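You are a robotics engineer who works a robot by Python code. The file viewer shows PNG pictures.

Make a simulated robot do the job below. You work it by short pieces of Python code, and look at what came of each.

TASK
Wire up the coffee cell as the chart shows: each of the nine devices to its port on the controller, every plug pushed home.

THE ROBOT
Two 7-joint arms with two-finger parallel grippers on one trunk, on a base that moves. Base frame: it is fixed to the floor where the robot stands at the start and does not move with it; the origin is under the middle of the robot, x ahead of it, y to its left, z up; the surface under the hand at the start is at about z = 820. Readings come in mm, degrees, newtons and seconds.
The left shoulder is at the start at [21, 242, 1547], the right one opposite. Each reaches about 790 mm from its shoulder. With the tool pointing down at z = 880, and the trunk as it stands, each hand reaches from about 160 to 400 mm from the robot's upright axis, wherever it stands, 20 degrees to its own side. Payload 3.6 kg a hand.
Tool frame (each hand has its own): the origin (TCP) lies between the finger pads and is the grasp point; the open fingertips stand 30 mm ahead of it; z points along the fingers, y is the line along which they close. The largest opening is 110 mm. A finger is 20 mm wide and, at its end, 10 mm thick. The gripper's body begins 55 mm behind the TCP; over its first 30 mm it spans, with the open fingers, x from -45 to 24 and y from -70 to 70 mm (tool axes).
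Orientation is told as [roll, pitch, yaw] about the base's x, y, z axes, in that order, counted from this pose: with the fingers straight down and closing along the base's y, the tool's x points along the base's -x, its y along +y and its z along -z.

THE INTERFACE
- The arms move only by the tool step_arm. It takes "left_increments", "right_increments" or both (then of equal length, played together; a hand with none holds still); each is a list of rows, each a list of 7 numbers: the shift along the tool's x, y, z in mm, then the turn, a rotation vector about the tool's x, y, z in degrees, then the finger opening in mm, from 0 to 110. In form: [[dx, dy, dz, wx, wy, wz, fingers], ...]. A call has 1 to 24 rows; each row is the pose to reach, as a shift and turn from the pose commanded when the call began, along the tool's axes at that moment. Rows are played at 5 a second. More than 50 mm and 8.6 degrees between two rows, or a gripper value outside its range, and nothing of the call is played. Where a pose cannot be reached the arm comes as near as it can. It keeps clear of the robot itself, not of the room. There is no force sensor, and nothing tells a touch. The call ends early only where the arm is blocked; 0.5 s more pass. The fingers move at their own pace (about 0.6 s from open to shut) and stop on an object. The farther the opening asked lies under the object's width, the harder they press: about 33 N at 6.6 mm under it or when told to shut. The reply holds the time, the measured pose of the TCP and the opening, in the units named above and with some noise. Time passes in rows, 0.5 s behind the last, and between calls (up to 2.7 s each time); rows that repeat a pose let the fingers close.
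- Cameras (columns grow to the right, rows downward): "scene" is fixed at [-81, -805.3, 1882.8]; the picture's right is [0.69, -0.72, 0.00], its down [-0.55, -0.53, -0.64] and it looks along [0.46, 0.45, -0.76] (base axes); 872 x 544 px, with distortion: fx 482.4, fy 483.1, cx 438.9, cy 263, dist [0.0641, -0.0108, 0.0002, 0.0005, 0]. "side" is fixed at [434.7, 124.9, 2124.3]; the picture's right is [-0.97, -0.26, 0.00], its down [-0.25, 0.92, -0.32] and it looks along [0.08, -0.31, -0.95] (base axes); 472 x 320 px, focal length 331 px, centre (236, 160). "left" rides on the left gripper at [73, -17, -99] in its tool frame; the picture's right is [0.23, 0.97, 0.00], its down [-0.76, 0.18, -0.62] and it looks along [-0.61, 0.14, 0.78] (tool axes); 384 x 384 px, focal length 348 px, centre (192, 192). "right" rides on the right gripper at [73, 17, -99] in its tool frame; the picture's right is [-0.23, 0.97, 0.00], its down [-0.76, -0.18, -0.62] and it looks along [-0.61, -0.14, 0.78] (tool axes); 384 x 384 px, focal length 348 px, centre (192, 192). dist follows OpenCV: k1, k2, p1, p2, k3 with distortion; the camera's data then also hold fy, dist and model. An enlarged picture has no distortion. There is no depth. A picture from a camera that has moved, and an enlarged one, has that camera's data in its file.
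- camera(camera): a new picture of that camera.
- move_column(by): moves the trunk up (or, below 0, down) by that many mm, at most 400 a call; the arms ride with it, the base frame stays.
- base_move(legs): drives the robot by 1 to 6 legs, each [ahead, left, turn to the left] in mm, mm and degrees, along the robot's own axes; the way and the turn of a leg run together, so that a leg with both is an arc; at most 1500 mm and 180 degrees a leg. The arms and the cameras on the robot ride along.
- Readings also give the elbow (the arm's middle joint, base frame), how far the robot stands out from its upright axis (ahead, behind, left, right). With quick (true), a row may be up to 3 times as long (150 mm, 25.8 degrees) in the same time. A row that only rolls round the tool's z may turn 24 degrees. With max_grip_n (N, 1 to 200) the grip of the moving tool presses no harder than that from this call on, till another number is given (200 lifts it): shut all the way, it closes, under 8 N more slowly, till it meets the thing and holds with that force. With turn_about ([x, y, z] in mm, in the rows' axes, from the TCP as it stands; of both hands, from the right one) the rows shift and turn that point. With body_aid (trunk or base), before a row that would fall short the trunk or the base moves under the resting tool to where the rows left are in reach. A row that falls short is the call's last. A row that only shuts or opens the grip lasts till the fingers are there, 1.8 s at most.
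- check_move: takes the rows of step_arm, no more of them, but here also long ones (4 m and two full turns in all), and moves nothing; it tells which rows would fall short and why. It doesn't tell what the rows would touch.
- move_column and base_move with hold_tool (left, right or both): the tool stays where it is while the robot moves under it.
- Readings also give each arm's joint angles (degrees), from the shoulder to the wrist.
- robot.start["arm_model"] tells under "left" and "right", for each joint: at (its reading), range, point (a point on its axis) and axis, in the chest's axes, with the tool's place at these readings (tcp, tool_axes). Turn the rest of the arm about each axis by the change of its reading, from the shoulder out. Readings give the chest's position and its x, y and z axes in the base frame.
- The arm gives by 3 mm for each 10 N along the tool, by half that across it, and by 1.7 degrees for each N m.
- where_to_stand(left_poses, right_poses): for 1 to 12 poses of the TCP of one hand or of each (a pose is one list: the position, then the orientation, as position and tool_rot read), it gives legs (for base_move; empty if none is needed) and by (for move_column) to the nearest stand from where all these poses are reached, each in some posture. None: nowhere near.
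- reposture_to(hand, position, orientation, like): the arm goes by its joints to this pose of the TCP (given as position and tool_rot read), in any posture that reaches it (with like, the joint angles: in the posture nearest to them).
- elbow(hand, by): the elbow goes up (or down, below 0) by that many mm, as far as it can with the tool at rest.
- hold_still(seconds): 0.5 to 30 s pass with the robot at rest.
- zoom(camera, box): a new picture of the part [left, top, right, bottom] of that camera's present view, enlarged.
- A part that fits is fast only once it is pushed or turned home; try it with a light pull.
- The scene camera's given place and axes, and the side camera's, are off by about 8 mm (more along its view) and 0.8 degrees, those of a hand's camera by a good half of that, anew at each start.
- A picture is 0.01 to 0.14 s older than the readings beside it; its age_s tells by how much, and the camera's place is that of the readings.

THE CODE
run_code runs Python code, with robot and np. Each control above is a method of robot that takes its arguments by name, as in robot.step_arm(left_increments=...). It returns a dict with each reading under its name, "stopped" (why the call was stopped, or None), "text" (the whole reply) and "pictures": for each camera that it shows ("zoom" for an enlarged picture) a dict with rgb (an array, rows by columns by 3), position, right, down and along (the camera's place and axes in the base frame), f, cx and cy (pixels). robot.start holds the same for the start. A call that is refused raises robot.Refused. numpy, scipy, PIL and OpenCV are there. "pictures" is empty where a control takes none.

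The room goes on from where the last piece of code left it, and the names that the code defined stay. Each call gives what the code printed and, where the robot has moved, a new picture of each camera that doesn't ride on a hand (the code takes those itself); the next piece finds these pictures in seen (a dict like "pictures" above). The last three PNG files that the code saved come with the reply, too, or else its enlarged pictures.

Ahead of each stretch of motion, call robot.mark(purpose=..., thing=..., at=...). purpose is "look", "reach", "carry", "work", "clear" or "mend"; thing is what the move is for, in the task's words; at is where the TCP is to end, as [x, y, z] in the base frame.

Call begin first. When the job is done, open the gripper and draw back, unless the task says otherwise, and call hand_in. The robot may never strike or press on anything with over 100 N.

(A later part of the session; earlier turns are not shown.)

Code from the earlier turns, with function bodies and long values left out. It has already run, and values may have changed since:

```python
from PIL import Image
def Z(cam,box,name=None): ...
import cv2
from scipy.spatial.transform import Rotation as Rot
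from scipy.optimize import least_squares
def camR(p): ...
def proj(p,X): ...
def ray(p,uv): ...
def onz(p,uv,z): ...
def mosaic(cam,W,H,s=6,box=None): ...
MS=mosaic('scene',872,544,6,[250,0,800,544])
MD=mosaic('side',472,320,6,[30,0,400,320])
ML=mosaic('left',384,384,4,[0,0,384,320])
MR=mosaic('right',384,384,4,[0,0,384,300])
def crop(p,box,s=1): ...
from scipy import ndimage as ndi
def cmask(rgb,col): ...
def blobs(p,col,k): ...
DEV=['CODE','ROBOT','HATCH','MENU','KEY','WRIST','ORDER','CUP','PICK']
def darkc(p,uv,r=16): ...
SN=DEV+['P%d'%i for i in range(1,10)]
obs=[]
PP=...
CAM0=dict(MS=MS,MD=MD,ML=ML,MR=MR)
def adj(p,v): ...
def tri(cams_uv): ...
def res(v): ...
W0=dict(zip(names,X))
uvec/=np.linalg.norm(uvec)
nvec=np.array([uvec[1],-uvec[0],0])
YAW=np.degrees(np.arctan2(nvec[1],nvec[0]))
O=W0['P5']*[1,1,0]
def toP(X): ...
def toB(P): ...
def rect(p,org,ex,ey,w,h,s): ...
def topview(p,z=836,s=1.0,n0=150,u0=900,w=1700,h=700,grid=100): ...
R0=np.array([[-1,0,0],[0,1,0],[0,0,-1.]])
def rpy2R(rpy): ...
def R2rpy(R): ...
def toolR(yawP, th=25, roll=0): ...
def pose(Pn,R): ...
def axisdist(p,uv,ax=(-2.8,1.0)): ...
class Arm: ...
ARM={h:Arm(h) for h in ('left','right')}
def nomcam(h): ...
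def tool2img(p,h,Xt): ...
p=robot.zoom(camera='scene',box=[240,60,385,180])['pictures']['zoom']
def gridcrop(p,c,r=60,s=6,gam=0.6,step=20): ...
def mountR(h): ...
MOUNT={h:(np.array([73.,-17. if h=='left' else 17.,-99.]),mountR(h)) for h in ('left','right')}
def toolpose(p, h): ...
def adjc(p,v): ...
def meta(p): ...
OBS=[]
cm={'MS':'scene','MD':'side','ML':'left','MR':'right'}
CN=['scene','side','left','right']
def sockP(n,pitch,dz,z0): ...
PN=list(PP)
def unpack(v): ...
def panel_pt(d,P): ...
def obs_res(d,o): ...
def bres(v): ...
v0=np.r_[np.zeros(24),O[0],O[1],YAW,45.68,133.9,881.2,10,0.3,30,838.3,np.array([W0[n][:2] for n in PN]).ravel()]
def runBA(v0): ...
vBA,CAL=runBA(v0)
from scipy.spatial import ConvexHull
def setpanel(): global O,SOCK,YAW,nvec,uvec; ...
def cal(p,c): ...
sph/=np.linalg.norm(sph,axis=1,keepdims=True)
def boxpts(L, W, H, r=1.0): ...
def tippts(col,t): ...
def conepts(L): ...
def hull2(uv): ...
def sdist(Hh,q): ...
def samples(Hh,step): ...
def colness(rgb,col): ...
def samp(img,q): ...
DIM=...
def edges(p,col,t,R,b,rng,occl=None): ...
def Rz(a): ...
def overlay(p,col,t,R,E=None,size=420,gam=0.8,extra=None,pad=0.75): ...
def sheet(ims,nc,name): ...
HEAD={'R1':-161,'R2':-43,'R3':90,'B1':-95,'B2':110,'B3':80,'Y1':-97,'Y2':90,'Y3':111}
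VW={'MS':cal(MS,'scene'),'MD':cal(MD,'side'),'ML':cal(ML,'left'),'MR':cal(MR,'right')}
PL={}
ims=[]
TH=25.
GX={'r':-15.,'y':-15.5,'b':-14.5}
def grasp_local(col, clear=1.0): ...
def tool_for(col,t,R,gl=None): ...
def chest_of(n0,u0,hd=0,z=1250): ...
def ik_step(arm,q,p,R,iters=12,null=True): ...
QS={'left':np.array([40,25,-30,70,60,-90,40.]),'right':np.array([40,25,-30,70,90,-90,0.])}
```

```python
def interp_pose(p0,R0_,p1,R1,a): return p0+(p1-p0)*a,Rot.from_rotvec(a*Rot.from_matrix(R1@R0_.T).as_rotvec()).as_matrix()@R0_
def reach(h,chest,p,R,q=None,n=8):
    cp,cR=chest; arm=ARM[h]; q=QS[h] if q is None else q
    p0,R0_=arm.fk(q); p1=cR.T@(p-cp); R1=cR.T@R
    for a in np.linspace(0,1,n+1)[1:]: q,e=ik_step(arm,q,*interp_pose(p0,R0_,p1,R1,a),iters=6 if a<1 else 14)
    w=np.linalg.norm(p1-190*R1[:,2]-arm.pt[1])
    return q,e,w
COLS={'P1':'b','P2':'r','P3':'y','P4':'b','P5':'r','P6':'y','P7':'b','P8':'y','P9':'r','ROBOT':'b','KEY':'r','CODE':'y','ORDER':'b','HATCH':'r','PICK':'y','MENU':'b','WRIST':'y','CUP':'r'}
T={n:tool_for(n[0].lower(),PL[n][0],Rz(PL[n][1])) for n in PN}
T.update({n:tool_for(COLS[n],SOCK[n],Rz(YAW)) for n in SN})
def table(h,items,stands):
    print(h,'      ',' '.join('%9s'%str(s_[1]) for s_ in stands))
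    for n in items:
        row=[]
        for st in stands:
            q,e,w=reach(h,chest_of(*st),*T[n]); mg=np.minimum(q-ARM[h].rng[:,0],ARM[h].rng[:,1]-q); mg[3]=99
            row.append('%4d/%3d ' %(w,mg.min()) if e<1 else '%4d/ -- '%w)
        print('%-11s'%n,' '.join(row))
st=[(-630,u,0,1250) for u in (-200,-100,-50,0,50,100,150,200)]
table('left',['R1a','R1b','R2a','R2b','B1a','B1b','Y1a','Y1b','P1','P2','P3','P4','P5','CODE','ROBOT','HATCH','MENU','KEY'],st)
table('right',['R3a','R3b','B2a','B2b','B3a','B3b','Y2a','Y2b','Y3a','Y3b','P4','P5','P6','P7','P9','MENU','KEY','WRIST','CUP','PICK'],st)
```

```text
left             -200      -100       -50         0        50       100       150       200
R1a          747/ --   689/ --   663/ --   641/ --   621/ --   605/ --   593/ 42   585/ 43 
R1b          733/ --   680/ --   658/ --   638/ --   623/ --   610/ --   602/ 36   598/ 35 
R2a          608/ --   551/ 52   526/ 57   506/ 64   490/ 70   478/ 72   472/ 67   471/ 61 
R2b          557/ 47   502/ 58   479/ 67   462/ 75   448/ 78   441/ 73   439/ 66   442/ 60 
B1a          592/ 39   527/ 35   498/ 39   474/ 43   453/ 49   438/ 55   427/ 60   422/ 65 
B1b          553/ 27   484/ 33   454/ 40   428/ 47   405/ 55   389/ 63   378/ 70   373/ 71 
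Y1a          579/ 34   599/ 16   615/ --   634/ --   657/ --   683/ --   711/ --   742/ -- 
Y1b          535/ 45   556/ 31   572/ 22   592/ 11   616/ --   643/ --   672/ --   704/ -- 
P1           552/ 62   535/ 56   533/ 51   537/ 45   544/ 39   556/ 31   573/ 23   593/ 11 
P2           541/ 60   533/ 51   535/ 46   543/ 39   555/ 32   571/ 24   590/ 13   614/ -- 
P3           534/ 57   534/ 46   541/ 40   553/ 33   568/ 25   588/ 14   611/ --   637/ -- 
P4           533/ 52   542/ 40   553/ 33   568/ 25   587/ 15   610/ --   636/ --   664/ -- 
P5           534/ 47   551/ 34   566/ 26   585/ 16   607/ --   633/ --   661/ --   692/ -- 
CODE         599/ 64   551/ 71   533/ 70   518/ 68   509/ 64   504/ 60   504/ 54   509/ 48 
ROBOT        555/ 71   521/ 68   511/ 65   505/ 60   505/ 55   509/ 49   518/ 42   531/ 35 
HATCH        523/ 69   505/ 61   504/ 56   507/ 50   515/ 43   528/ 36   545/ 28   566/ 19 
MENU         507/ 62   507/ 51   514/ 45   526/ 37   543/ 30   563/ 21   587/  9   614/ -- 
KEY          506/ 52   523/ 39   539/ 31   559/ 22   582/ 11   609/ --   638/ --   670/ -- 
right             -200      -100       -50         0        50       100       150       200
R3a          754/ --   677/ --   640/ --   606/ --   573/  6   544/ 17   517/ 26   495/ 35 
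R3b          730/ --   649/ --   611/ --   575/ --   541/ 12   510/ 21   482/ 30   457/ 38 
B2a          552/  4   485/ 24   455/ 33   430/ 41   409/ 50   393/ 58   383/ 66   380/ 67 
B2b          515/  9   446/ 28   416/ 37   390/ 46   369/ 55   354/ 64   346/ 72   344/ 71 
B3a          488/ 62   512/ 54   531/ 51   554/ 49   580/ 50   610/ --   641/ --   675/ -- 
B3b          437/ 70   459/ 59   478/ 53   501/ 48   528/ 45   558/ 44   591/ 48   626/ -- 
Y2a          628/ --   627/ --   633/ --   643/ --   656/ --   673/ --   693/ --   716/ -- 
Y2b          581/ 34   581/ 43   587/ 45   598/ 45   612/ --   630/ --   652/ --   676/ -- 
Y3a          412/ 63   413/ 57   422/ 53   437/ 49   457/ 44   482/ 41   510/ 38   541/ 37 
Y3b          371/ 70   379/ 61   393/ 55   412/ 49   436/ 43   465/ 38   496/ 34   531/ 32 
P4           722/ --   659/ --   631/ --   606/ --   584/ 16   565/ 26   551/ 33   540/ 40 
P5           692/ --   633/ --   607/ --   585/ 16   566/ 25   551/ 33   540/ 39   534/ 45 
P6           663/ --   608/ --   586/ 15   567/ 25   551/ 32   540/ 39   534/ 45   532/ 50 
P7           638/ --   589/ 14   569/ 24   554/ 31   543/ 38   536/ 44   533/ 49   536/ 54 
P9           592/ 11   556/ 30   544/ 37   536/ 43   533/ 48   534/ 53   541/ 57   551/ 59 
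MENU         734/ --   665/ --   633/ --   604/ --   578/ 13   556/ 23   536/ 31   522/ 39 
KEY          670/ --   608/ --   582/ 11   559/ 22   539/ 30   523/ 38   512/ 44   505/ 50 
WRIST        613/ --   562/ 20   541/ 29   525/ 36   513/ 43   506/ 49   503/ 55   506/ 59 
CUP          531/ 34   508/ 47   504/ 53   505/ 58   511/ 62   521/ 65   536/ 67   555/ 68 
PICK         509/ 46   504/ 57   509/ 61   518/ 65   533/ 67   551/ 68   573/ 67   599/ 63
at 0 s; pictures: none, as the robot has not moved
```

```python
LAST=dict(robot.start); LOG=[]
CUR={h:toolpose(robot.start['pictures'][h],h) for h in ARM}
CMD={h:(CUR[h][0].copy(),R0.copy()) for h in ARM}
GR={'left':110.,'right':110.}
def WP(p,R,g=None,r=40,v=42): return dict(p=np.array(p,float),R=R,g=g,r=r,v=v)
def plan(h,wps,start=None,acc=14.,w=7.8,N=None):
    p0,Rs=start if start is not None else CMD[h]
    V=[np.r_[np.zeros(6),GR[h]]]
    for a in wps: V.append(np.r_[Rs.T@(a['p']-p0),np.degrees(Rot.from_matrix(Rs.T@a['R']).as_rotvec()),V[-1][6] if a['g'] is None else a['g']])
    V=np.array(V); ln=np.maximum(np.maximum(np.linalg.norm(np.diff(V[:,:3],axis=0),axis=1),4*np.linalg.norm(np.diff(V[:,3:6],axis=0),axis=1)),1e-3)
    C=[V[0]]; VL=[wps[0]['v']]; cur=V[0]
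    for i in range(1,len(V)):
        if i<len(V)-1:
            r=wps[i-1]['r']; a=V[i]+(V[i-1]-V[i])*min(r/ln[i-1],0.5 if i>1 else 0.9); b=V[i]+(V[i+1]-V[i])*min(r/ln[i],0.5 if i<len(V)-2 else 0.9)
        else: a=V[i]
        for t in np.linspace(0,1,41)[1:]: C.append(cur+(a-cur)*t); VL.append(wps[i-1]['v'])
        if i<len(V)-1:
            for t in np.linspace(0,1,31)[1:]: C.append((1-t)**2*a+2*t*(1-t)*V[i]+t*t*b); VL.append(wps[i-1]['v']*(1-t)+wps[i]['v']*t)
            cur=b
    C=np.array(C); VL=np.array(VL); RR=Rot.from_rotvec(np.radians(C[:,3:6]))
    dp=np.linalg.norm(np.diff(C[:,:3],axis=0),axis=1); da=np.degrees((RR[:-1].inv()*RR[1:]).magnitude())
    ds=np.maximum(np.maximum(dp,da*42/w),1e-6); v=VL.astype(float).copy(); v[0]=v[-1]=1.0
    for i in range(1,len(v)): v[i]=min(v[i],np.sqrt(v[i-1]**2+2*acc*ds[i-1]))
    for i in range(len(v)-2,-1,-1): v[i]=min(v[i],np.sqrt(v[i+1]**2+2*acc*ds[i]))
    t=np.r_[0,np.cumsum(2*ds/(v[1:]+v[:-1]))]; n=max(int(np.ceil(t[-1])),1) if N is None else N
    tt=np.linspace(0,t[-1],n+1)[1:]
    return np.stack([np.interp(tt,t,C[:,k]) for k in range(7)],1)
def rowpose(start,row): return start[0]+start[1]@row[:3],start[1]@Rot.from_rotvec(np.radians(row[3:6])).as_matrix()
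def chest(): 
    U,_,Vt=np.linalg.svd(np.array(LAST['chest axes']).T); return np.array(LAST['chest position']),U@Vt
def predict(h,rows,show=4):
    cp,cR=chest(); q=np.array(LAST[h+'_joint angles'])
    for i,row in enumerate(rows):
        p,R=rowpose(CMD[h],row); q,e=ik_step(ARM[h],q,cR.T@(p-cp),cR.T@R,iters=6)
        if i%show==0 or i==len(rows)-1: print(i,np.round(toP(p)),np.round(q),round(e,1),'elbow',np.round(toP(cp+cR@ARM[h].fk(q,True)[2][3])))
def check(**kw):
    r=robot.check_move(**{h+'_increments':np.round(v,3).tolist() for h,v in kw.items()}); return r['text']
def hd(R):
    Rp=Rz(-YAW)@R@R0.T; a=Rot.from_matrix(Rp).as_euler('ZYX',degrees=True); return np.array([a[0],-a[1],a[2]])
def sense(r=None,hands=('left','right'),verbose=True):
    global LAST
    if r is not None: LAST=r
    for h in hands:
        p=robot.camera(camera=h)['pictures'][h]; CUR[h]=toolpose(p,h); PIC[h]=p
        rd=(np.array(LAST[h+'_position']),rpy2R(LAST[h+'_tool_rot'])); LOG.append((h,LAST['time_s'],CUR[h],rd,CMD[h]))
        if verbose: print(h,'at',toP(CUR[h][0]),hd(CUR[h][1]),'| cam-cmd',CUR[h][0]-CMD[h][0],np.degrees(Rot.from_matrix(CUR[h][1]@CMD[h][1].T).as_rotvec()),'| read-cmd',rd[0]-CMD[h][0],'w',LAST[h+'_width'],'q',np.round(LAST[h+'_joint angles']),'elbow',np.round(toP(LAST[h+'_elbow'])))
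PIC={}
def play(verbose=True,opts={},**kw):
    r=robot.step_arm(**{h+'_increments':np.round(v,3).tolist() for h,v in kw.items()},**opts)
    for h,v in kw.items(): CMD[h]=rowpose(CMD[h],np.round(v[-1],3)); GR[h]=float(v[-1][6])
    if r['stopped'] or 'short' in r['text']: print('STOPPED',r['stopped'],r['text'])
    sense(r,tuple(kw),verbose); return r
def both(wl,wr,**k):
    n=max(len(plan('left',wl,**k)),len(plan('right',wr,**k))); return dict(left=plan('left',wl,N=n,**k),right=plan('right',wr,N=n,**k))
# ready poses, given for the coming stand and carried back to the present one
NB,UB,ZB=-628,-80,1200
cpB,cRB=chest_of(NB,UB,0,ZB); cp0=np.array([-2.8,1.0,1546.8]); cR0=Rz(-0.3)
def back(p,R): return cp0+cR0@cRB.T@(p-cpB),cR0@cRB.T@R
RL=back(toB([-230,10,975]),toolR(-65)); RR_=back(toB([-250,-400,985]),toolR(55))
print(RL[0],R2rpy(RL[1]),RR_[0],R2rpy(RR_[1]))
mv=both([WP(*RL,g=32)],[WP(*RR_,g=32)])
print(len(mv['left'])); predict('left',mv['left']); predict('right',mv['right']); print(check(**mv))
st=[(NB,u,0,ZB) for u in (-110,-95,-80,-65)]
table('left',['Y1a','Y1b','R2a','P3','P5','CODE'],st); table('right',['Y2a','Y2b','P6','PICK'],st)
```

```text
[ 395.67   88.91 1321.8 ] [  0.  -25.  -65.3] [ 373.52 -320.97 1331.8 ] [  0.  -25.   54.7]
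12
0 [-440.  195. 1249.] [  71.   14.  -88.  103.  106. -111.  123.] 0.0 elbow [-547.  466. 1444.]
4 [-432.  233. 1277.] [  72.   24.  -86.  113.   99. -103.   95.] 0.0 elbow [-571.  518. 1458.]
8 [-423.  278. 1309.] [ 69.  37. -77. 119.  96. -93.  53.] 0.0 elbow [-619.  573. 1457.]
11 [-419.  295. 1322.] [ 67.  42. -74. 119.  98. -88.  35.] 0.0 elbow [-639.  589. 1457.]
0 [-504. -408. 1184.] [ -43.   38.   49.  111.   94. -116.   18.] 0.0 elbow [-790. -358. 1365.]
4 [-442. -295. 1240.] [ -35.   45.   40.  124.  105. -120.   22.] 0.0 elbow [-740. -371. 1365.]
8 [-368. -160. 1306.] [  -9.   66.   11.  126.  110. -102.   16.] 0.0 elbow [-620. -395. 1422.]
11 [-339. -108. 1332.] [ 17.  68. -13. 122. 112. -97.  12.] 0.0 elbow [-567. -381. 1437.]
every row is in reach
left             -110       -95       -80       -65
Y1a          578/ 26   582/ 23   587/ 20   592/ 17 
Y1b          533/ 36   537/ 34   542/ 31   547/ 29 
R2a          536/ 49   528/ 51   520/ 52   513/ 54 
P3           517/ 50   518/ 48   520/ 47   522/ 45 
P5           533/ 38   537/ 36   541/ 34   546/ 31 
CODE         552/ 68   545/ 68   540/ 69   534/ 69 
right             -110       -95       -80       -65
Y2a          609/ --   610/ --   611/ --   613/ -- 
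Y2b          561/ 47   563/ 48   564/ 49   566/ 50 
P6           599/  2   592/  8   584/ 12   577/ 16 
PICK         500/ 58   500/ 59   501/ 59   503/ 60
at 0 s; pictures: scene, side
```

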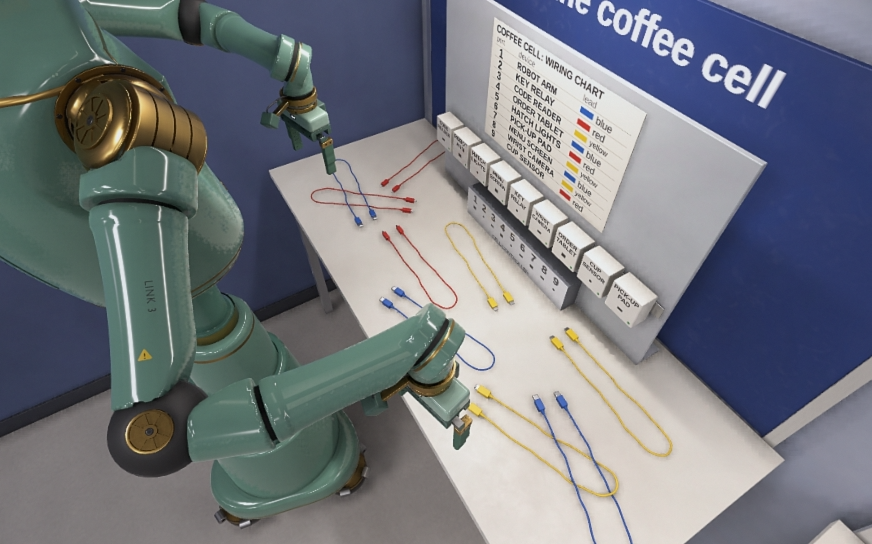

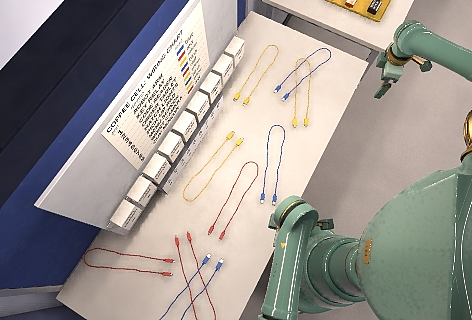

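```python
robot.mark(purpose='reach',thing='yellow lead plug',at=[float(v) for v in RL[0]])
r=play(**mv); print(r['text'])
def full(h,s=2.5,box=None): 
    m=mosaic(h,384,384,s,box or [0,0,384,384]); return m
L1=full('left'); R1_=full('right')
Image.fromarray(np.hstack([L1['rgb'],R1_['rgb']])).save('a.png')
```

```text
left at [-419.5   295.15 1320.03] [-50.88  24.85  -0.06] | cam-cmd [-0.62  0.44 -1.77] [0.11 0.11 0.05] | read-cmd [-1.27  0.09 -2.2 ] w 32.1 q [ 58.  39. -62. 119.  98. -98.  36.] elbow [-644.  577. 1421.]
right at [-340.31 -109.79 1331.68] [69.24 25.06 -0.12] | cam-cmd [-2.03 -1.6  -0.12] [-0.01 -0.12  0.16] | read-cmd [-0.22 -2.93  0.2 ] w 32.3 q [ 16.  69. -13. 122. 112. -96.  10.] elbow [-571. -382. 1438.]
time_s: 3.3
left_position: [394.4, 89.0, 1319.6]
left_tool_rot: [-0.1, -24.9, -65.2]
left_width: 32.1
left_joint angles: [57.9, 38.8, -62.5, 119.4, 98.1, -98.4, 36.4]
left_elbow: [247.7, 418.4, 1420.8]
right_position: [373.3, -323.9, 1332.0]
right_tool_rot: [0.0, -25.0, 54.7]
right_width: 32.3
right_joint angles: [16.4, 69.1, -12.8, 122.3, 112.2, -96.3, 10.4]
right_elbow: [80.8, -529.1, 1438.1]
left joints allow a turn about the tool's z of: [210.0, -130.0]
right joints allow a turn about the tool's z of: [160.0, -210.0]
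trunk travel left (down, up): [-660.0, 103.0]
robot x, y, heading: [-2.8, 1.0, -0.3]
stands out: [445.0, 270.0, 490.0, 607.0]
chest position: [1.6, 0.5, 1545.7]
chest axes: [[1.0, 0.0001, -0.0028], [-0.0001, 1.0, 0.0001], [0.0028, -0.0001, 1.0]]
at 3 s; pictures: scene, side, a.png
```

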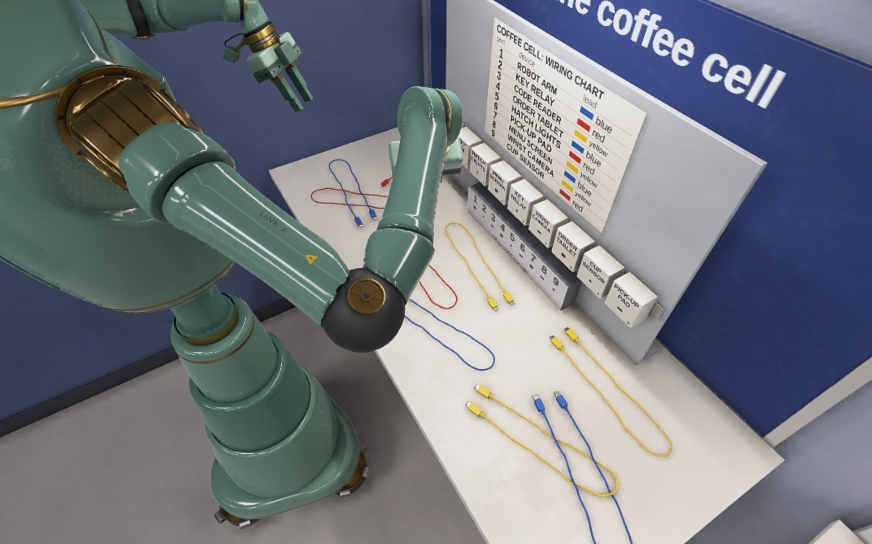

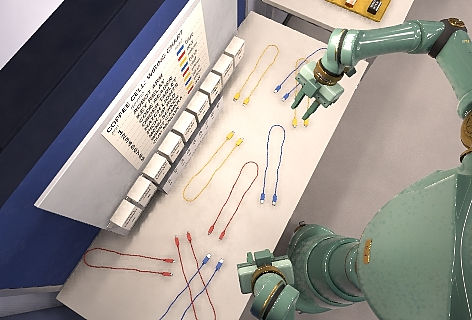

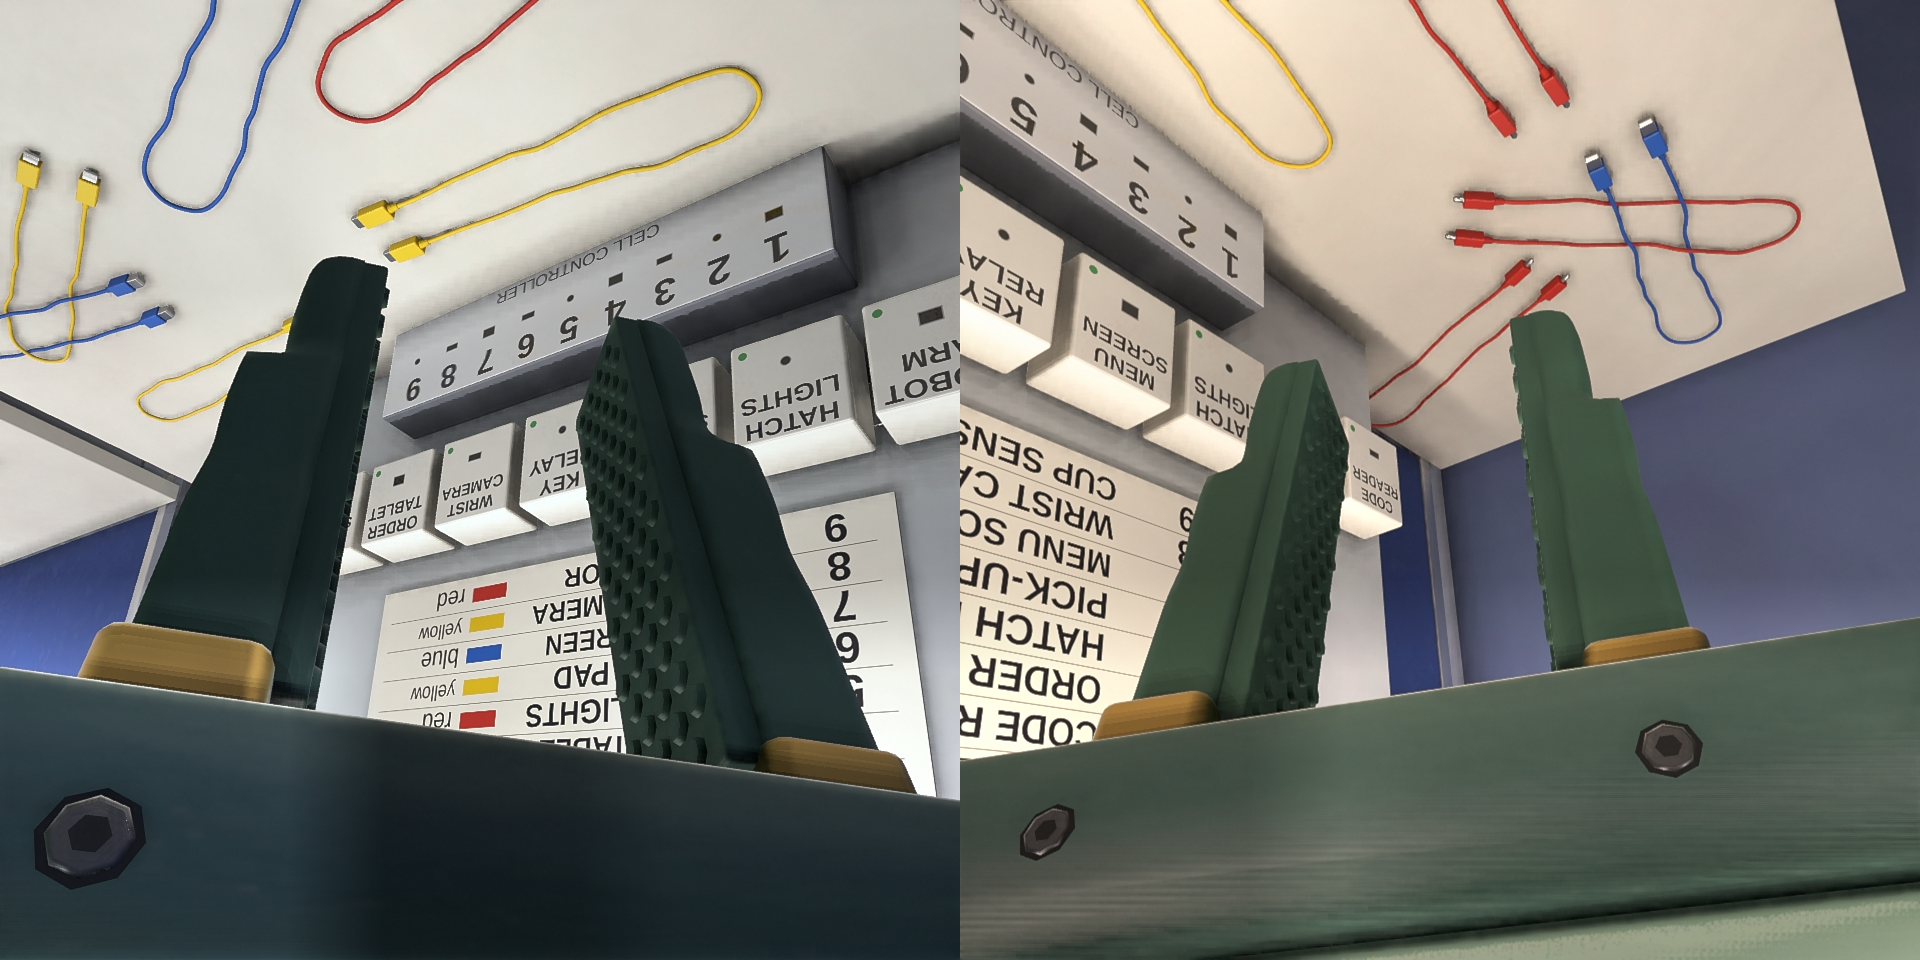

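```python
SSH={'b':(13.3,9.3),'y':(13.6,6.1),'r':(7.0,7.0)}
DOWN=np.array([0,0,-1.])
def sock_tmpl(col,s,m=4.):
    w,h=SSH[col]; W,H=int((w+2*m)*s)//2*2,int((h+2*m)*s)//2*2
    gx,gy=np.meshgrid((np.arange(W)+.5-W/2)/s,(np.arange(H)+.5-H/2)/s)
    d=(np.hypot(gx,gy)-w/2) if col=='r' else np.maximum(abs(gx)-w/2,abs(gy)-h/2)
    return np.clip(d*s/2+0.5,0,1).astype(np.float32)
def subpk(r):
    iy,ix=np.unravel_index(r.argmax(),r.shape)
    if not(0<iy<r.shape[0]-1 and 0<ix<r.shape[1]-1): return np.array([ix,iy],float),-1
    fx=0.5*(r[iy,ix-1]-r[iy,ix+1])/(r[iy,ix-1]-2*r[iy,ix]+r[iy,ix+1]); fy=0.5*(r[iy-1,ix]-r[iy+1,ix])/(r[iy-1,ix]-2*r[iy,ix]+r[iy+1,ix])
    return np.array([ix+fx,iy+fy]),r[iy,ix]
def find_sock(pc,n,rng=10.,s=5):
    X=SOCK[n]; c=camR(pc)@(X-pc['position'])
    if c[2]<30: return None
    uv=proj(pc,X); H,W=pc['rgb'].shape[:2]
    if not(8<uv[0]<W-8 and 8<uv[1]<H-8): return None
    T_=sock_tmpl(COLS[n],s); w,h=T_.shape[1]/s+2*rng,T_.shape[0]/s+2*rng
    g=rect(pc,X+uvec*w/2-DOWN*h/2,-uvec,DOWN,w+1e-6,h+1e-6,s).astype(np.float32).mean(2)
    pk,sc=subpk(cv2.matchTemplate(g,T_,cv2.TM_CCOEFF_NORMED)); off=pk/s-rng
    return proj(pc,X-uvec*off[0]+DOWN*off[1]),sc,off
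VIEWS=[]   # dict(cam, m (meta), pts [(name,uv,sigma)], fin [(sy,sx,w,uv,sigma)])
for c in CAM0:
    VIEWS.append(dict(cam=cm[c],m=meta(CAM0[c]),pts=[(n,np.array(uv),0.5 if n in SN else 2.5) for c2,n,uv in obs if c2==c],fin=[],ep=0))
for o in OBS:
    if o[2]=='fin' and o[0]!='scene': VIEWS[2 if o[0]=='left' else 3]['fin'].append((o[3][1],o[3][2],110.,o[4],1.5))
EP=0
def addview(h,M,rng=10.,thr=0.88,skip=()):
    pc=cal(M,h); pts=[]
    for n in SN:
        if n in skip: continue
        f=find_sock(pc,n,rng)
        if f is not None and f[1]>thr: pts.append((n,f[0],0.4)); print(h,n,round(float(f[1]),3),f[2],end=' | ')
    print(); VIEWS.append(dict(cam=h,m=meta(M),pts=pts,fin=[],ep=EP))
def adjt(m,h,v):
    # nuisance shift (base axes) and turn about the TCP
    t,_=toolpose(m,h); Q=Rot.from_rotvec(np.radians(v[3:6])).as_matrix(); q=dict(m)
    q['position']=t+v[:3]+Q@(m['position']-t); q['right'],q['down'],q['along']=camR(m)@Q.T; return q
FS={c:0. for c in CN}
def view_res(d,V,nu):
    m=V['m']; h=V['cam']; r=[]
    if h in ARM: m=adjt(m,h,nu); r.append(nu/[.7,.7,.7,.1,.1,.1])
    pc=adjc(m,d[h]); pc['f']=m['f']*(1+d['fs'][CN.index(h)]/100)
    if V['pts']:
        X=np.array([panel_pt(d,sockP(n,*d['pan'][3:6])) if n in SN else np.r_[d['pl'][PN.index(n)],d['zp']+{'B':0.6,'R':0,'Y':-0.9}[n[0]]] for n,_,_ in V['pts']])
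        r.append(((proj(pc,X)-np.array([a[1] for a in V['pts']]))/np.array([a[2] for a in V['pts']])[:,None]).ravel())
    for sy,sx,w,uv,sg in V['fin']:
        t,R=toolpose(m,h); a,dy,tz=d['fin']; r.append((proj(pc,t+R@np.array([sx*a,sy*(w/2+dy),tz]))-uv)/sg)
    return np.concatenate(r)
NG=34+36+4
def unpack(v):
    d={c:v[6*i:6*i+6] for i,c in enumerate(CN)}
    d['pan']=v[24:30]; d['fin']=v[30:33]; d['zp']=v[33]; d['pl']=v[34:70].reshape(-1,2); d['fs']=v[70:74]; d['nu']=v[NG:].reshape(-1,6); return d
FSP=0.01
def bres(v):
    d=unpack(v); r=[view_res(d,V,d['nu'][i]) for i,V in enumerate(VIEWS)]
    for c in CN:
        sp,sa=(np.array([7,7,14.]),0.7) if c in('scene','side') else (np.array([4,4,12.]),0.45)
        r+=[d[c][:3]/sp,d[c][3:]/sa]
    r+=[(d['fin']-[10,0.3,30])/[0.5,0.5,0.5],d['fs']/FSP,d['nu'][:2].ravel()]
    return np.concatenate(r)
def runBA(v0):
    v0=np.r_[v0,np.zeros(NG+6*len(VIEWS)-len(v0))]
    s=least_squares(bres,v0,loss='soft_l1',f_scale=2,x_scale='jac',max_nfev=25); d=unpack(s.x)
    sd=unpack(np.sqrt(np.diag(np.linalg.inv(s.jac.T@s.jac))))
    print('cost',s.cost,len(s.fun))
    for k in CN+['pan','fin','zp','fs']: print(k,np.round(d[k],2),'+-',np.round(sd[k],2))
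    print(d['nu'][2:])
    return s.x,d
addview('left',L1,12); addview('right',R1_,12)
vBA,CAL=runBA(vBA); setpanel()
```

```text
left ROBOT 0.976 [-1.09  1.32] | left HATCH 0.98 [-0.93  1.44] | left KEY 0.972 [-0.3   1.68] | left WRIST 0.974 [0.18 1.8 ] | left ORDER 0.971 [0.73 1.93] | left P1 0.978 [-0.78  1.77] | left P2 0.972 [-0.68  1.76] | left P3 0.973 [-0.47  1.94] | left P4 0.977 [-0.35  1.96] | left P5 0.97 [-0.2  2. ] | left P6 0.969 [0.1  2.16] | left P7 0.972 [0.28 2.2 ] | left P8 0.966 [0.57 2.35] | left P9 0.961 [0.87 2.44] | 
right CODE 0.957 [-2.8  -0.83] | right HATCH 0.964 [-2.71  0.05] | right MENU 0.977 [-2.66  0.54] | right KEY 0.975 [-2.55  1.07] | right P1 0.969 [-2.62 -0.53] | right P2 0.961 [-2.57 -0.37] | right P3 0.967 [-2.65  0.02] | right P4 0.974 [-2.66  0.2 ] | right P5 0.968 [-2.64  0.43] | 
cost 14.897249414798912 309
scene [ 1.64  2.23  5.83  0.59 -0.36 -0.33] +- [1.85 1.52 2.46 0.06 0.07 0.08]
side [-2.17  4.44  2.8   0.15 -0.34  0.27] +- [1.82 1.7  2.31 0.07 0.07 0.09]
left [-1.31 -1.55 16.85  0.21 -0.02  0.11] +- [0.32 0.4  0.89 0.11 0.11 0.06]
right [ 2.56 -5.99 -7.04 -0.36  0.08  0.  ] +- [0.41 0.44 1.02 0.11 0.13 0.08]
pan [ 728.23 -299.19  -14.36   45.88  134.6   871.01] +- [1.32 0.87 0.09 0.11 0.4  1.59]
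fin [ 9.68  0.43 29.92] +- [0.09 0.36 0.49]
zp 828.47 +- 1.69
fs [ 0.  0.  0. -0.] +- [0.01 0.01 0.01 0.01]
[[-0.22  0.34 -0.18  0.05  0.04 -0.01]
 [ 0.07  0.09  0.12  0.03 -0.03 -0.01]
 [-0.26 -0.15 -0.22 -0.04  0.03 -0.01]
 [ 0.41 -0.29  0.33  0.02  0.   -0.04]]
at 3 s; pictures: none, as the robot has not moved
```

```python
robot.mark(purpose='reach',thing='yellow lead plug',at=[float(RL[0][0]),float(RL[0][1]),975.])
r=robot.move_column(by=-346); print(r['text'])
for h in ARM: CMD[h]=(CMD[h][0]+[0,0,-346],CMD[h][1])
sense(r)
L2=full('left'); R2_=full('right')
Image.fromarray(np.hstack([L2['rgb'],R2_['rgb']])).save('a.png')
addview('left',L2,8); addview('right',R2_,8)
vBA,CAL=runBA(vBA); setpanel()
MB2=mosaic('scene',872,544,2.5,[0,100,520,544]); Image.fromarray(MB2['rgb']).save('b.png')
```

```text
time_s: 8.1
left_position: [395.0, 88.8, 973.8]
left_tool_rot: [-0.1, -24.8, -65.2]
left_width: 32.1
left_joint angles: [73.6, 44.5, -74.8, 129.6, 94.9, -89.6, 43.2]
left_elbow: [291.9, 438.7, 1110.6]
right_position: [373.8, -324.2, 986.4]
right_tool_rot: [0.1, -25.0, 54.6]
right_width: 32.3
right_joint angles: [22.7, 92.1, -25.4, 131.6, 109.4, -66.3, 2.2]
right_elbow: [95.1, -554.4, 1208.5]
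trunk travel left (down, up): [-314.0, 449.0]
robot x, y, heading: [-2.8, 1.0, -0.3]
stands out: [446.0, 270.0, 509.0, 621.0]
chest position: [47.8, -0.4, 1204.2]
chest axes: [[0.9911, 0.0, -0.1332], [0.0, 1.0, 0.0001], [0.1332, -0.0001, 0.9911]]
left at [-419.11  294.34  975.99] [-50.9   24.88  -0.04] | cam-cmd [-0.45  0.98  0.19] [0.09 0.08 0.02] | read-cmd [-0.67 -0.11 -2.  ] w 32.1 q [ 74.  44. -75. 130.  95. -90.  43.] elbow [-606.  607. 1111.]
right at [-338.7  -110.78  986.1 ] [69.11 25.08 -0.06] | cam-cmd [-0.88 -1.53  0.3 ] [ 0.04 -0.09  0.03] | read-cmd [ 0.28 -3.23  0.6 ] w 32.3 q [ 23.  92. -25. 132. 109. -66.   2.] elbow [-550. -404. 1208.]
left P4 0.909 [0.02 0.56] | left P5 0.98 [-0.38  0.63] | left P6 0.979 [-0.3   0.67] | left P7 0.979 [-0.36  0.69] | left P8 0.977 [-0.31  0.71] | left P9 0.968 [-0.3   0.78] | 
right P3 0.98 [1.65 0.55] | right P4 0.982 [1.53 0.61] | 
cost 16.059855910832365 337
scene [ 1.95  2.4   5.31  0.59 -0.35 -0.32] +- [1.8  1.5  2.2  0.06 0.07 0.07]
side [-2.5   4.05  2.54  0.14 -0.33  0.28] +- [1.73 1.67 2.11 0.07 0.07 0.09]
left [-1.28 -1.59 16.95  0.2  -0.03  0.11] +- [0.27 0.38 0.84 0.09 0.1  0.06]
right [ 2.6  -6.02 -6.91 -0.37  0.07 -0.01] +- [0.38 0.43 0.96 0.1  0.12 0.07]
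pan [ 728.74 -299.64  -14.37   45.91  134.72  870.42] +- [1.   0.81 0.09 0.08 0.29 1.04]
fin [ 9.67  0.38 29.92] +- [0.09 0.34 0.49]
zp 827.84 +- 1.19
fs [ 0.  0.  0. -0.] +- [0.01 0.01 0.01 0.01]
[[-0.17  0.28 -0.26  0.05  0.05 -0.02]
 [ 0.02 -0.05  0.08  0.01 -0.02 -0.03]
 [-0.16 -0.18 -0.29 -0.02  0.02  0.  ]
 [ 0.4  -0.57  0.28  0.01  0.01 -0.07]
 [-0.03  0.12  0.05 -0.02  0.   -0.  ]
 [-0.07  0.37  0.18  0.02 -0.02  0.05]]
at 8 s; pictures: scene, side, a.png, b.png
```

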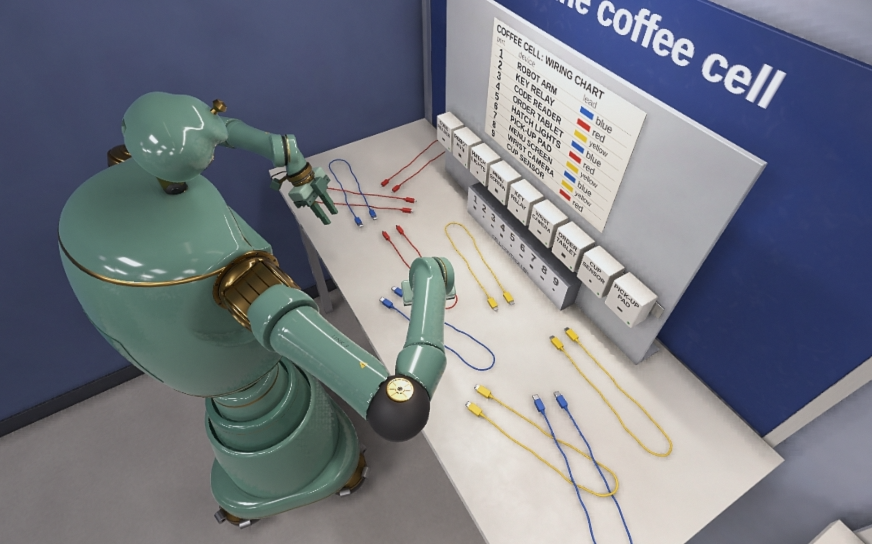

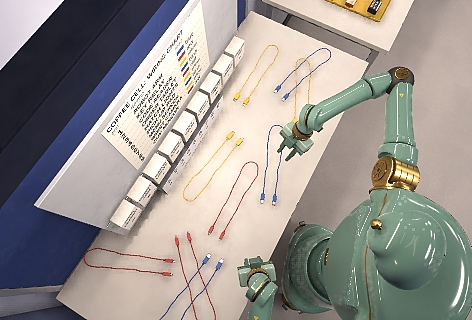

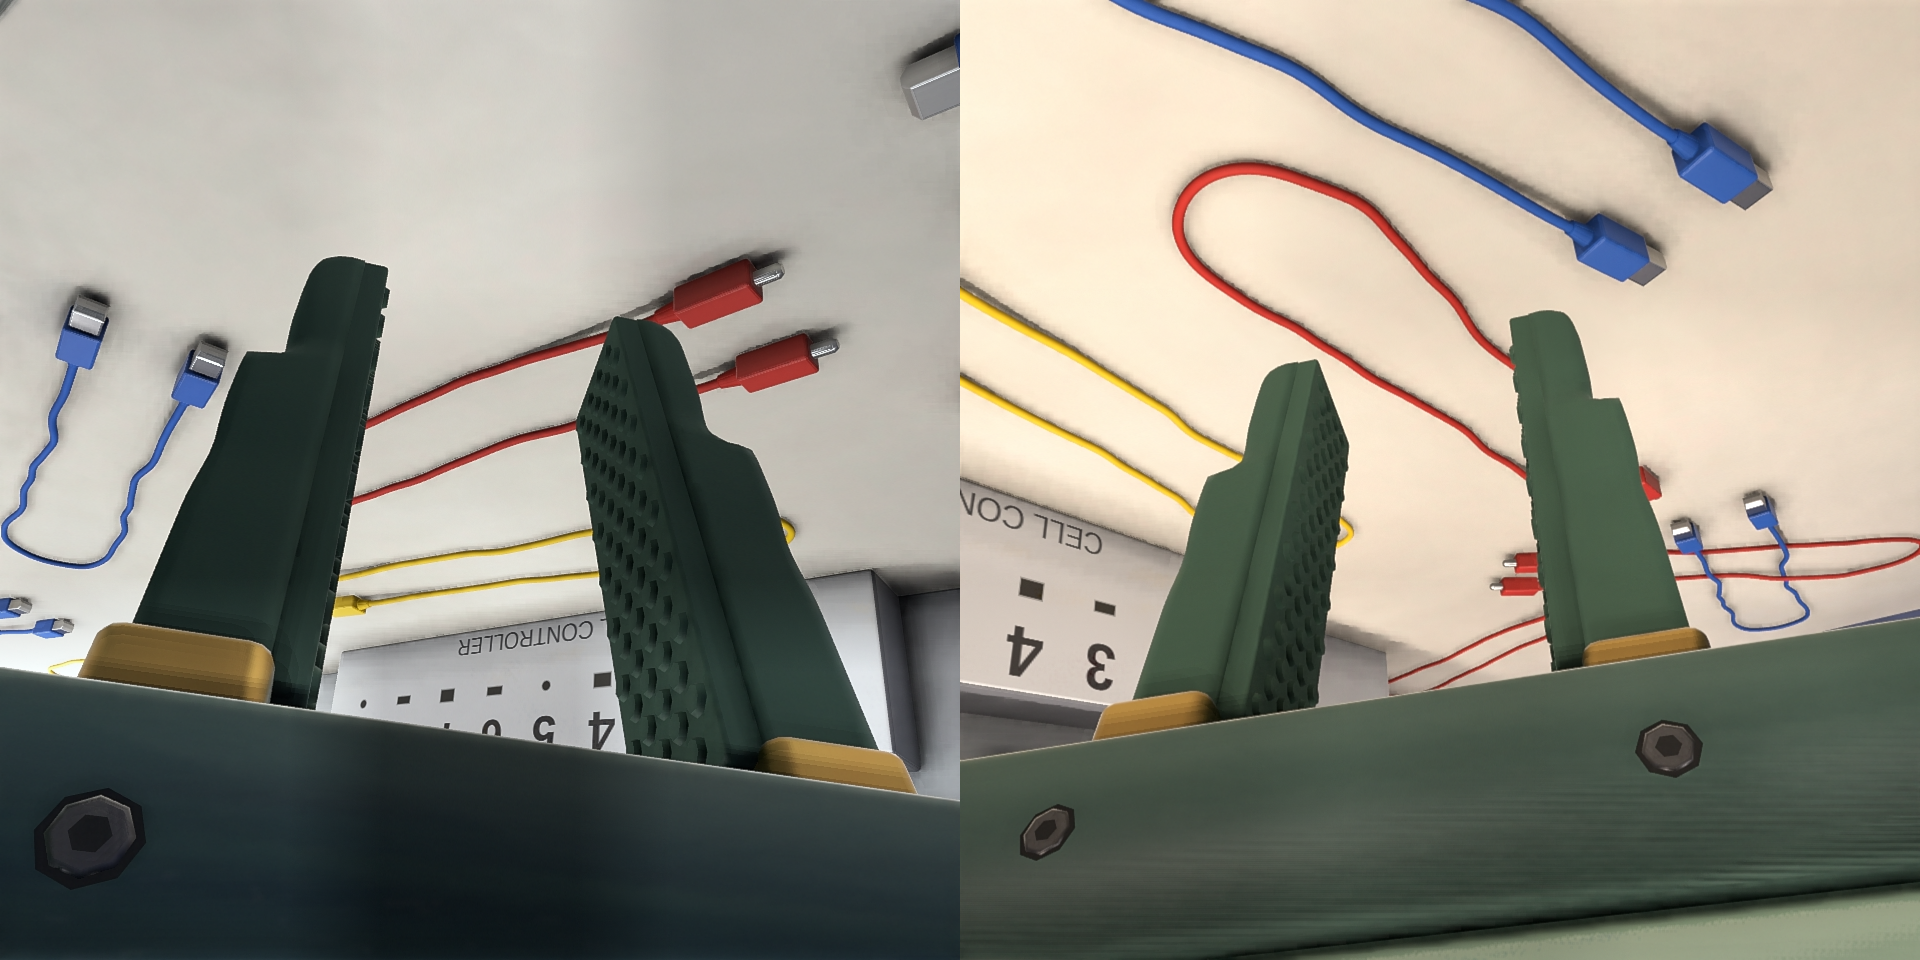

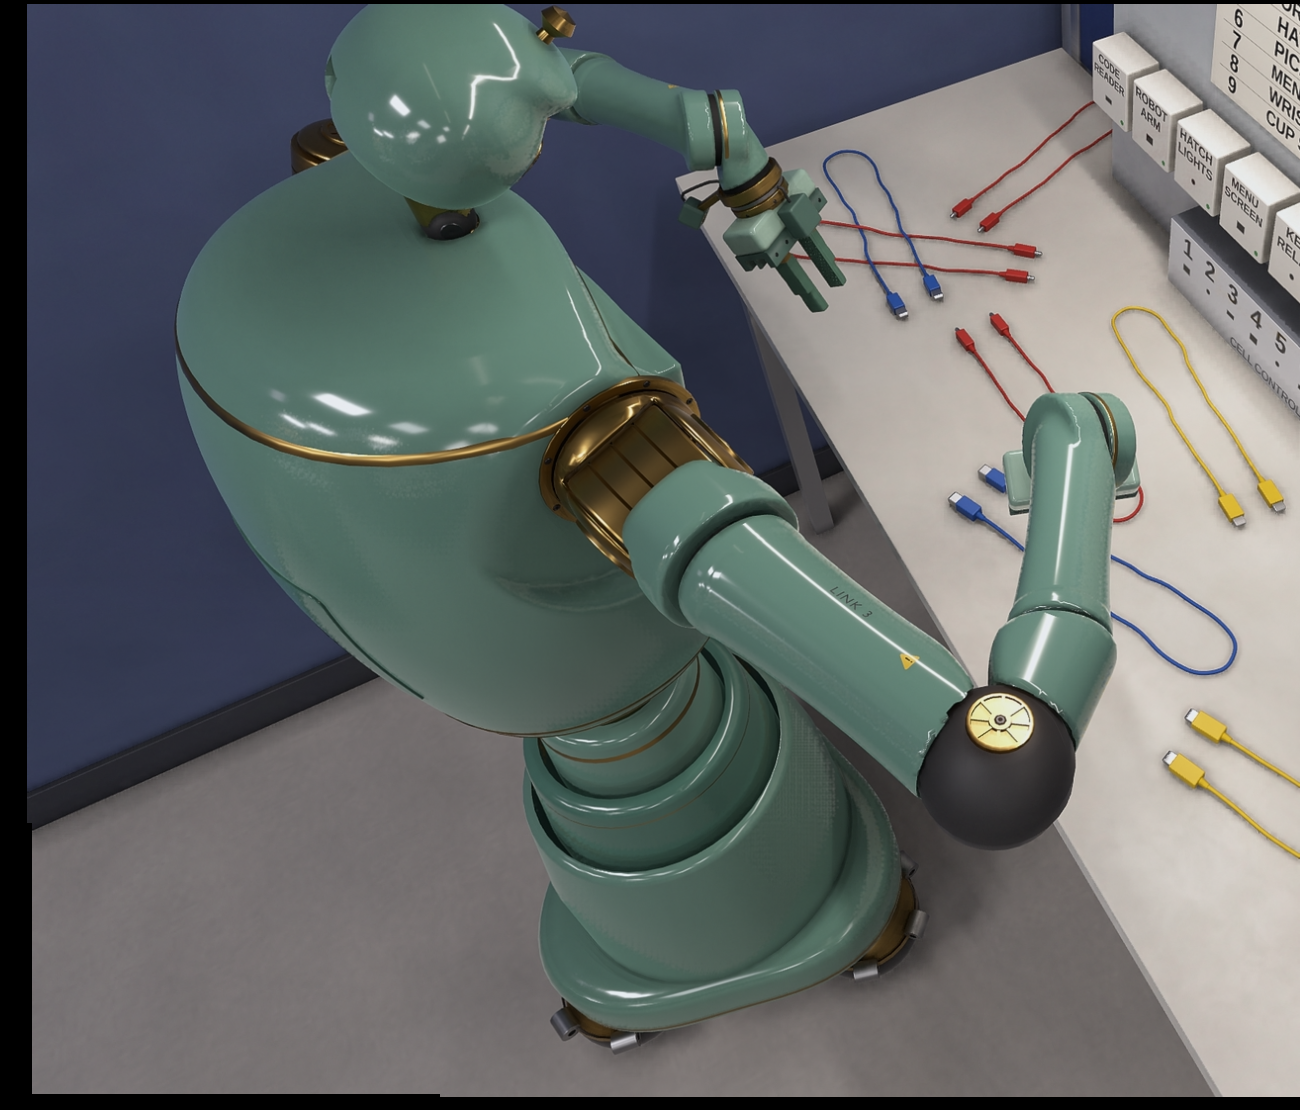

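```python
def chest_of(n0,u0,hdg=0,z=1204):
    R=Rz(YAW+hdg); return toB([n0,u0,z])+R@np.array([50.,0,0]),R@Rot.from_euler('y',7.65,degrees=True).as_matrix()
ZT=CAL['zp']-5.8
def refit_start():
    for v,c in (('MS','scene'),('MD','side')): VW[v]=cal(CAM0[v],c)
    for i,(v,c) in enumerate((('ML','left'),('MR','right'))): VW[v]=cal(adjt(CAM0[v],c,CAL['nu'][2+i]),c)
    for n in PN:
        col=n[0].lower(); b=DIM[col]['b']; a=PL[n][1]
        PL[n]=(np.r_[CAL['pl'][PN.index(n)]+Rz(a)[:2,0]*b[0]/2,ZT+b[2]/2],a)
refit_start()
T={n:tool_for(n[0].lower(),PL[n][0],Rz(PL[n][1])) for n in PN}
T.update({n:tool_for(COLS[n],SOCK[n],Rz(YAW)) for n in SN})
print('edge',[toP(onz(VW['MD'],np.array(uv)*1.5,ZT)) for uv in ((1353,252),(1100,760),(840,1270))], ZT)
st=[(-640,u,0) for u in (-120,-80,-40,0,40,80,120,160)]
table('left',['R1a','R1b','R2a','B1a','B1b','Y1a','Y1b','P1','P2','P3','P5','CODE','HATCH','KEY'],st)
table('right',['R3a','R3b','B2a','B2b','B3a','B3b','Y2a','Y2b','Y3a','P4','P6','P7','P9','MENU','WRIST','CUP','PICK'],st)
```

```text
edge [array([-466.22, -743.41,  822.04]), array([-470.31,  -61.71,  822.04]), array([-468.84,  473.15,  822.04])] 822.043804771945
left             -120       -80       -40         0        40        80       120       160
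R1a          657/ --   634/ --   613/ --   593/ 33   576/ 35   561/ 35   549/ 34   539/ 34 
R1b          646/ --   625/ --   607/ --   590/ 33   576/ 35   564/ 36   555/ 35   549/ 35 
R2a          514/ 47   491/ 52   470/ 58   452/ 64   438/ 69   426/ 75   418/ 78   413/ 73 
B1a          496/ 28   469/ 32   445/ 36   423/ 41   404/ 46   388/ 51   376/ 56   368/ 61 
B1b          455/ 26   427/ 32   401/ 38   377/ 46   356/ 53   339/ 60   325/ 66   317/ 71 
Y1a          541/ 35   553/ 28   568/ 21   585/ 13   604/ --   626/ --   649/ --   673/ -- 
Y1b          496/ 42   509/ 36   525/ 30   543/ 23   563/ 15   585/  5   609/ --   635/ -- 
P1           485/ 66   482/ 62   482/ 58   485/ 53   491/ 47   501/ 42   513/ 36   528/ 29 
P2           481/ 62   481/ 57   485/ 52   492/ 47   502/ 41   515/ 35   530/ 29   548/ 22 
P3           481/ 57   485/ 51   492/ 46   503/ 40   516/ 34   532/ 28   551/ 21   571/ 12 
P5           496/ 44   507/ 38   521/ 32   538/ 26   557/ 18   578/  9   602/ --   626/ -- 
CODE         523/ 66   505/ 67   490/ 68   478/ 66   469/ 64   464/ 62   462/ 61   463/ 59 
HATCH        466/ 63   462/ 62   462/ 60   466/ 56   472/ 51   482/ 45   495/ 39   511/ 32 
KEY          478/ 47   490/ 41   504/ 35   521/ 28   541/ 21   563/ 13   587/  2   612/ -- 
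right             -120       -80       -40         0        40        80       120       160
R3a          654/ --   623/ --   592/ --   563/  2   535/ 11   508/ 18   484/ 25   462/ 32 
R3b          629/ --   596/ --   564/ --   533/  5   504/ 13   476/ 21   449/ 28   425/ 34 
B2a          451/ 22   424/ 29   399/ 36   377/ 43   357/ 51   341/ 58   329/ 65   322/ 68 
B2b          414/ 25   386/ 32   360/ 39   337/ 47   317/ 55   301/ 63   290/ 71   284/ 74 
B3a          455/ 53   470/ 49   487/ 46   508/ 43   530/ 41   555/ 41   581/ 44   609/ -- 
B3b          400/ 60   415/ 55   433/ 49   454/ 44   477/ 40   503/ 37   530/ 35   559/ 36 
Y2a          572/ 43   576/ 46   582/ 48   591/ 48   602/ 45   616/ --   632/ --   650/ -- 
Y2b          527/ 53   531/ 55   538/ 53   547/ 51   559/ 50   574/ 50   591/ 53   611/ -- 
Y3a          352/ 57   358/ 54   369/ 50   383/ 46   401/ 42   422/ 38   445/ 34   471/ 31 
P4           630/ --   605/ --   582/  7   560/ 17   541/ 24   524/ 30   509/ 36   498/ 41 
P6           574/ 11   553/ 19   534/ 26   518/ 32   504/ 38   494/ 43   486/ 48   481/ 53 
P7           551/ 20   533/ 27   517/ 33   504/ 38   493/ 44   486/ 49   482/ 54   481/ 58 
P9           512/ 35   500/ 40   490/ 45   484/ 50   481/ 55   481/ 59   485/ 63   491/ 66 
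MENU         647/ --   620/ --   594/ --   570/ 10   548/ 18   527/ 26   509/ 32   494/ 39 
WRIST        534/ 23   515/ 30   499/ 36   485/ 43   474/ 48   467/ 54   462/ 55   462/ 56 
CUP          470/ 51   464/ 55   462/ 56   463/ 57   468/ 58   476/ 60   487/ 61   501/ 63 
PICK         462/ 56   464/ 57   469/ 59   478/ 60   490/ 62   505/ 63   523/ 64   543/ 65
at 8 s; pictures: none, as the robot has not moved
```

```python
def basepose(): x,y,a=LAST['robot x, y, heading']; return np.array([x,y,0.]),a
def drive(n0,u0,hdg=0,**kw):
    b,a=basepose(); th=np.radians(YAW+hdg-a); d=Rz(-a)@(toB([n0,u0,0])-b)
    if abs(th)>1e-3: d=Rz(-np.degrees(th)/2)@d/(np.sin(th/2)/(th/2))
    leg=[round(float(d[0]),1),round(float(d[1]),1),round(float(np.degrees(th)),1)]; print('leg',leg)
    r=robot.base_move(legs=[leg],**kw); x,y,a2=r['robot x, y, heading']; b2=np.array([x,y,0.])
    if r['stopped']: print('STOPPED',r['stopped'])
    for h in ARM:
        if kw.get('hold_tool') not in (h,'both'): CMD[h]=(b2+Rz(a2-a)@(CMD[h][0]-b),Rz(a2-a)@CMD[h][1])
    sense(r); print('base',toP(b2),a2-YAW); return r
for h in ARM:
    d=np.mean([ (np.array(l[2][0])-l[4][0]) for l in LOG if l[0]==h],0)*2/3; CMD[h]=(CMD[h][0]+d,CMD[h][1])
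robot.mark(purpose='reach',thing='yellow lead plug',at=[float(v) for v in toB([-242,45,975])])
r=drive(-642,-45); print(r['text'])
L3=full('left'); R3_=full('right')
Image.fromarray(np.hstack([L3['rgb'],R3_['rgb']])[::-1,::-1]).save('a.png')
addview('left',L3,8); addview('right',R3_,8)
```

```text
leg [121.6, -171.2, -14.1]
left at [-244.72   44.46  975.25] [-65.05  24.92  -0.12] | cam-cmd [-3.26  3.82 -0.02] [ 0.05  0.12 -0.27] | read-cmd [-2.99  2.84 -1.48] w 32.1 q [ 74.  44. -75. 130.  95. -90.  43.] elbow [-347.  395. 1110.]
right at [-264.9  -368.02  986.81] [55.02 25.19 -0.11] | cam-cmd [-4.28  3.15  0.95] [ 0.05 -0.2  -0.2 ] | read-cmd [-3.86  2.23  0.44] w 32.3 q [ 23.  92. -26. 132. 109. -66.   2.] elbow [-542. -600. 1209.]
base [-637.98  -50.1     0.  ] 0.17329420152153574
time_s: 10.1
left_position: [503.0, -196.8, 973.8]
left_tool_rot: [0.0, -24.9, -79.3]
left_width: 32.1
left_joint angles: [73.6, 44.5, -74.8, 129.5, 94.9, -89.6, 43.2]
left_elbow: [490.5, 168.8, 1109.8]
right_position: [381.2, -591.3, 986.3]
right_tool_rot: [-0.1, -25.0, 40.6]
right_width: 32.3
right_joint angles: [22.7, 92.0, -25.5, 131.5, 109.4, -66.4, 2.1]
right_elbow: [54.8, -746.3, 1208.9]
trunk travel left (down, up): [-317.0, 446.0]
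robot x, y, heading: [98.3, -189.8, -14.2]
stands out: [445.0, 318.0, 509.0, 620.0]
chest position: [144.5, -198.3, 1204.2]
chest axes: [[0.9608, -0.2435, -0.1325], [0.2456, 0.9694, -0.0007], [0.1287, -0.0318, 0.9912]]
left P6 0.985 [0.49 0.83] | 
right P6 0.976 [ 0.11 -1.73] | right P7 0.978 [ 0.05 -1.69] | right P8 0.981 [-0.04 -1.63] |
at 10 s; pictures: scene, side, a.png
```

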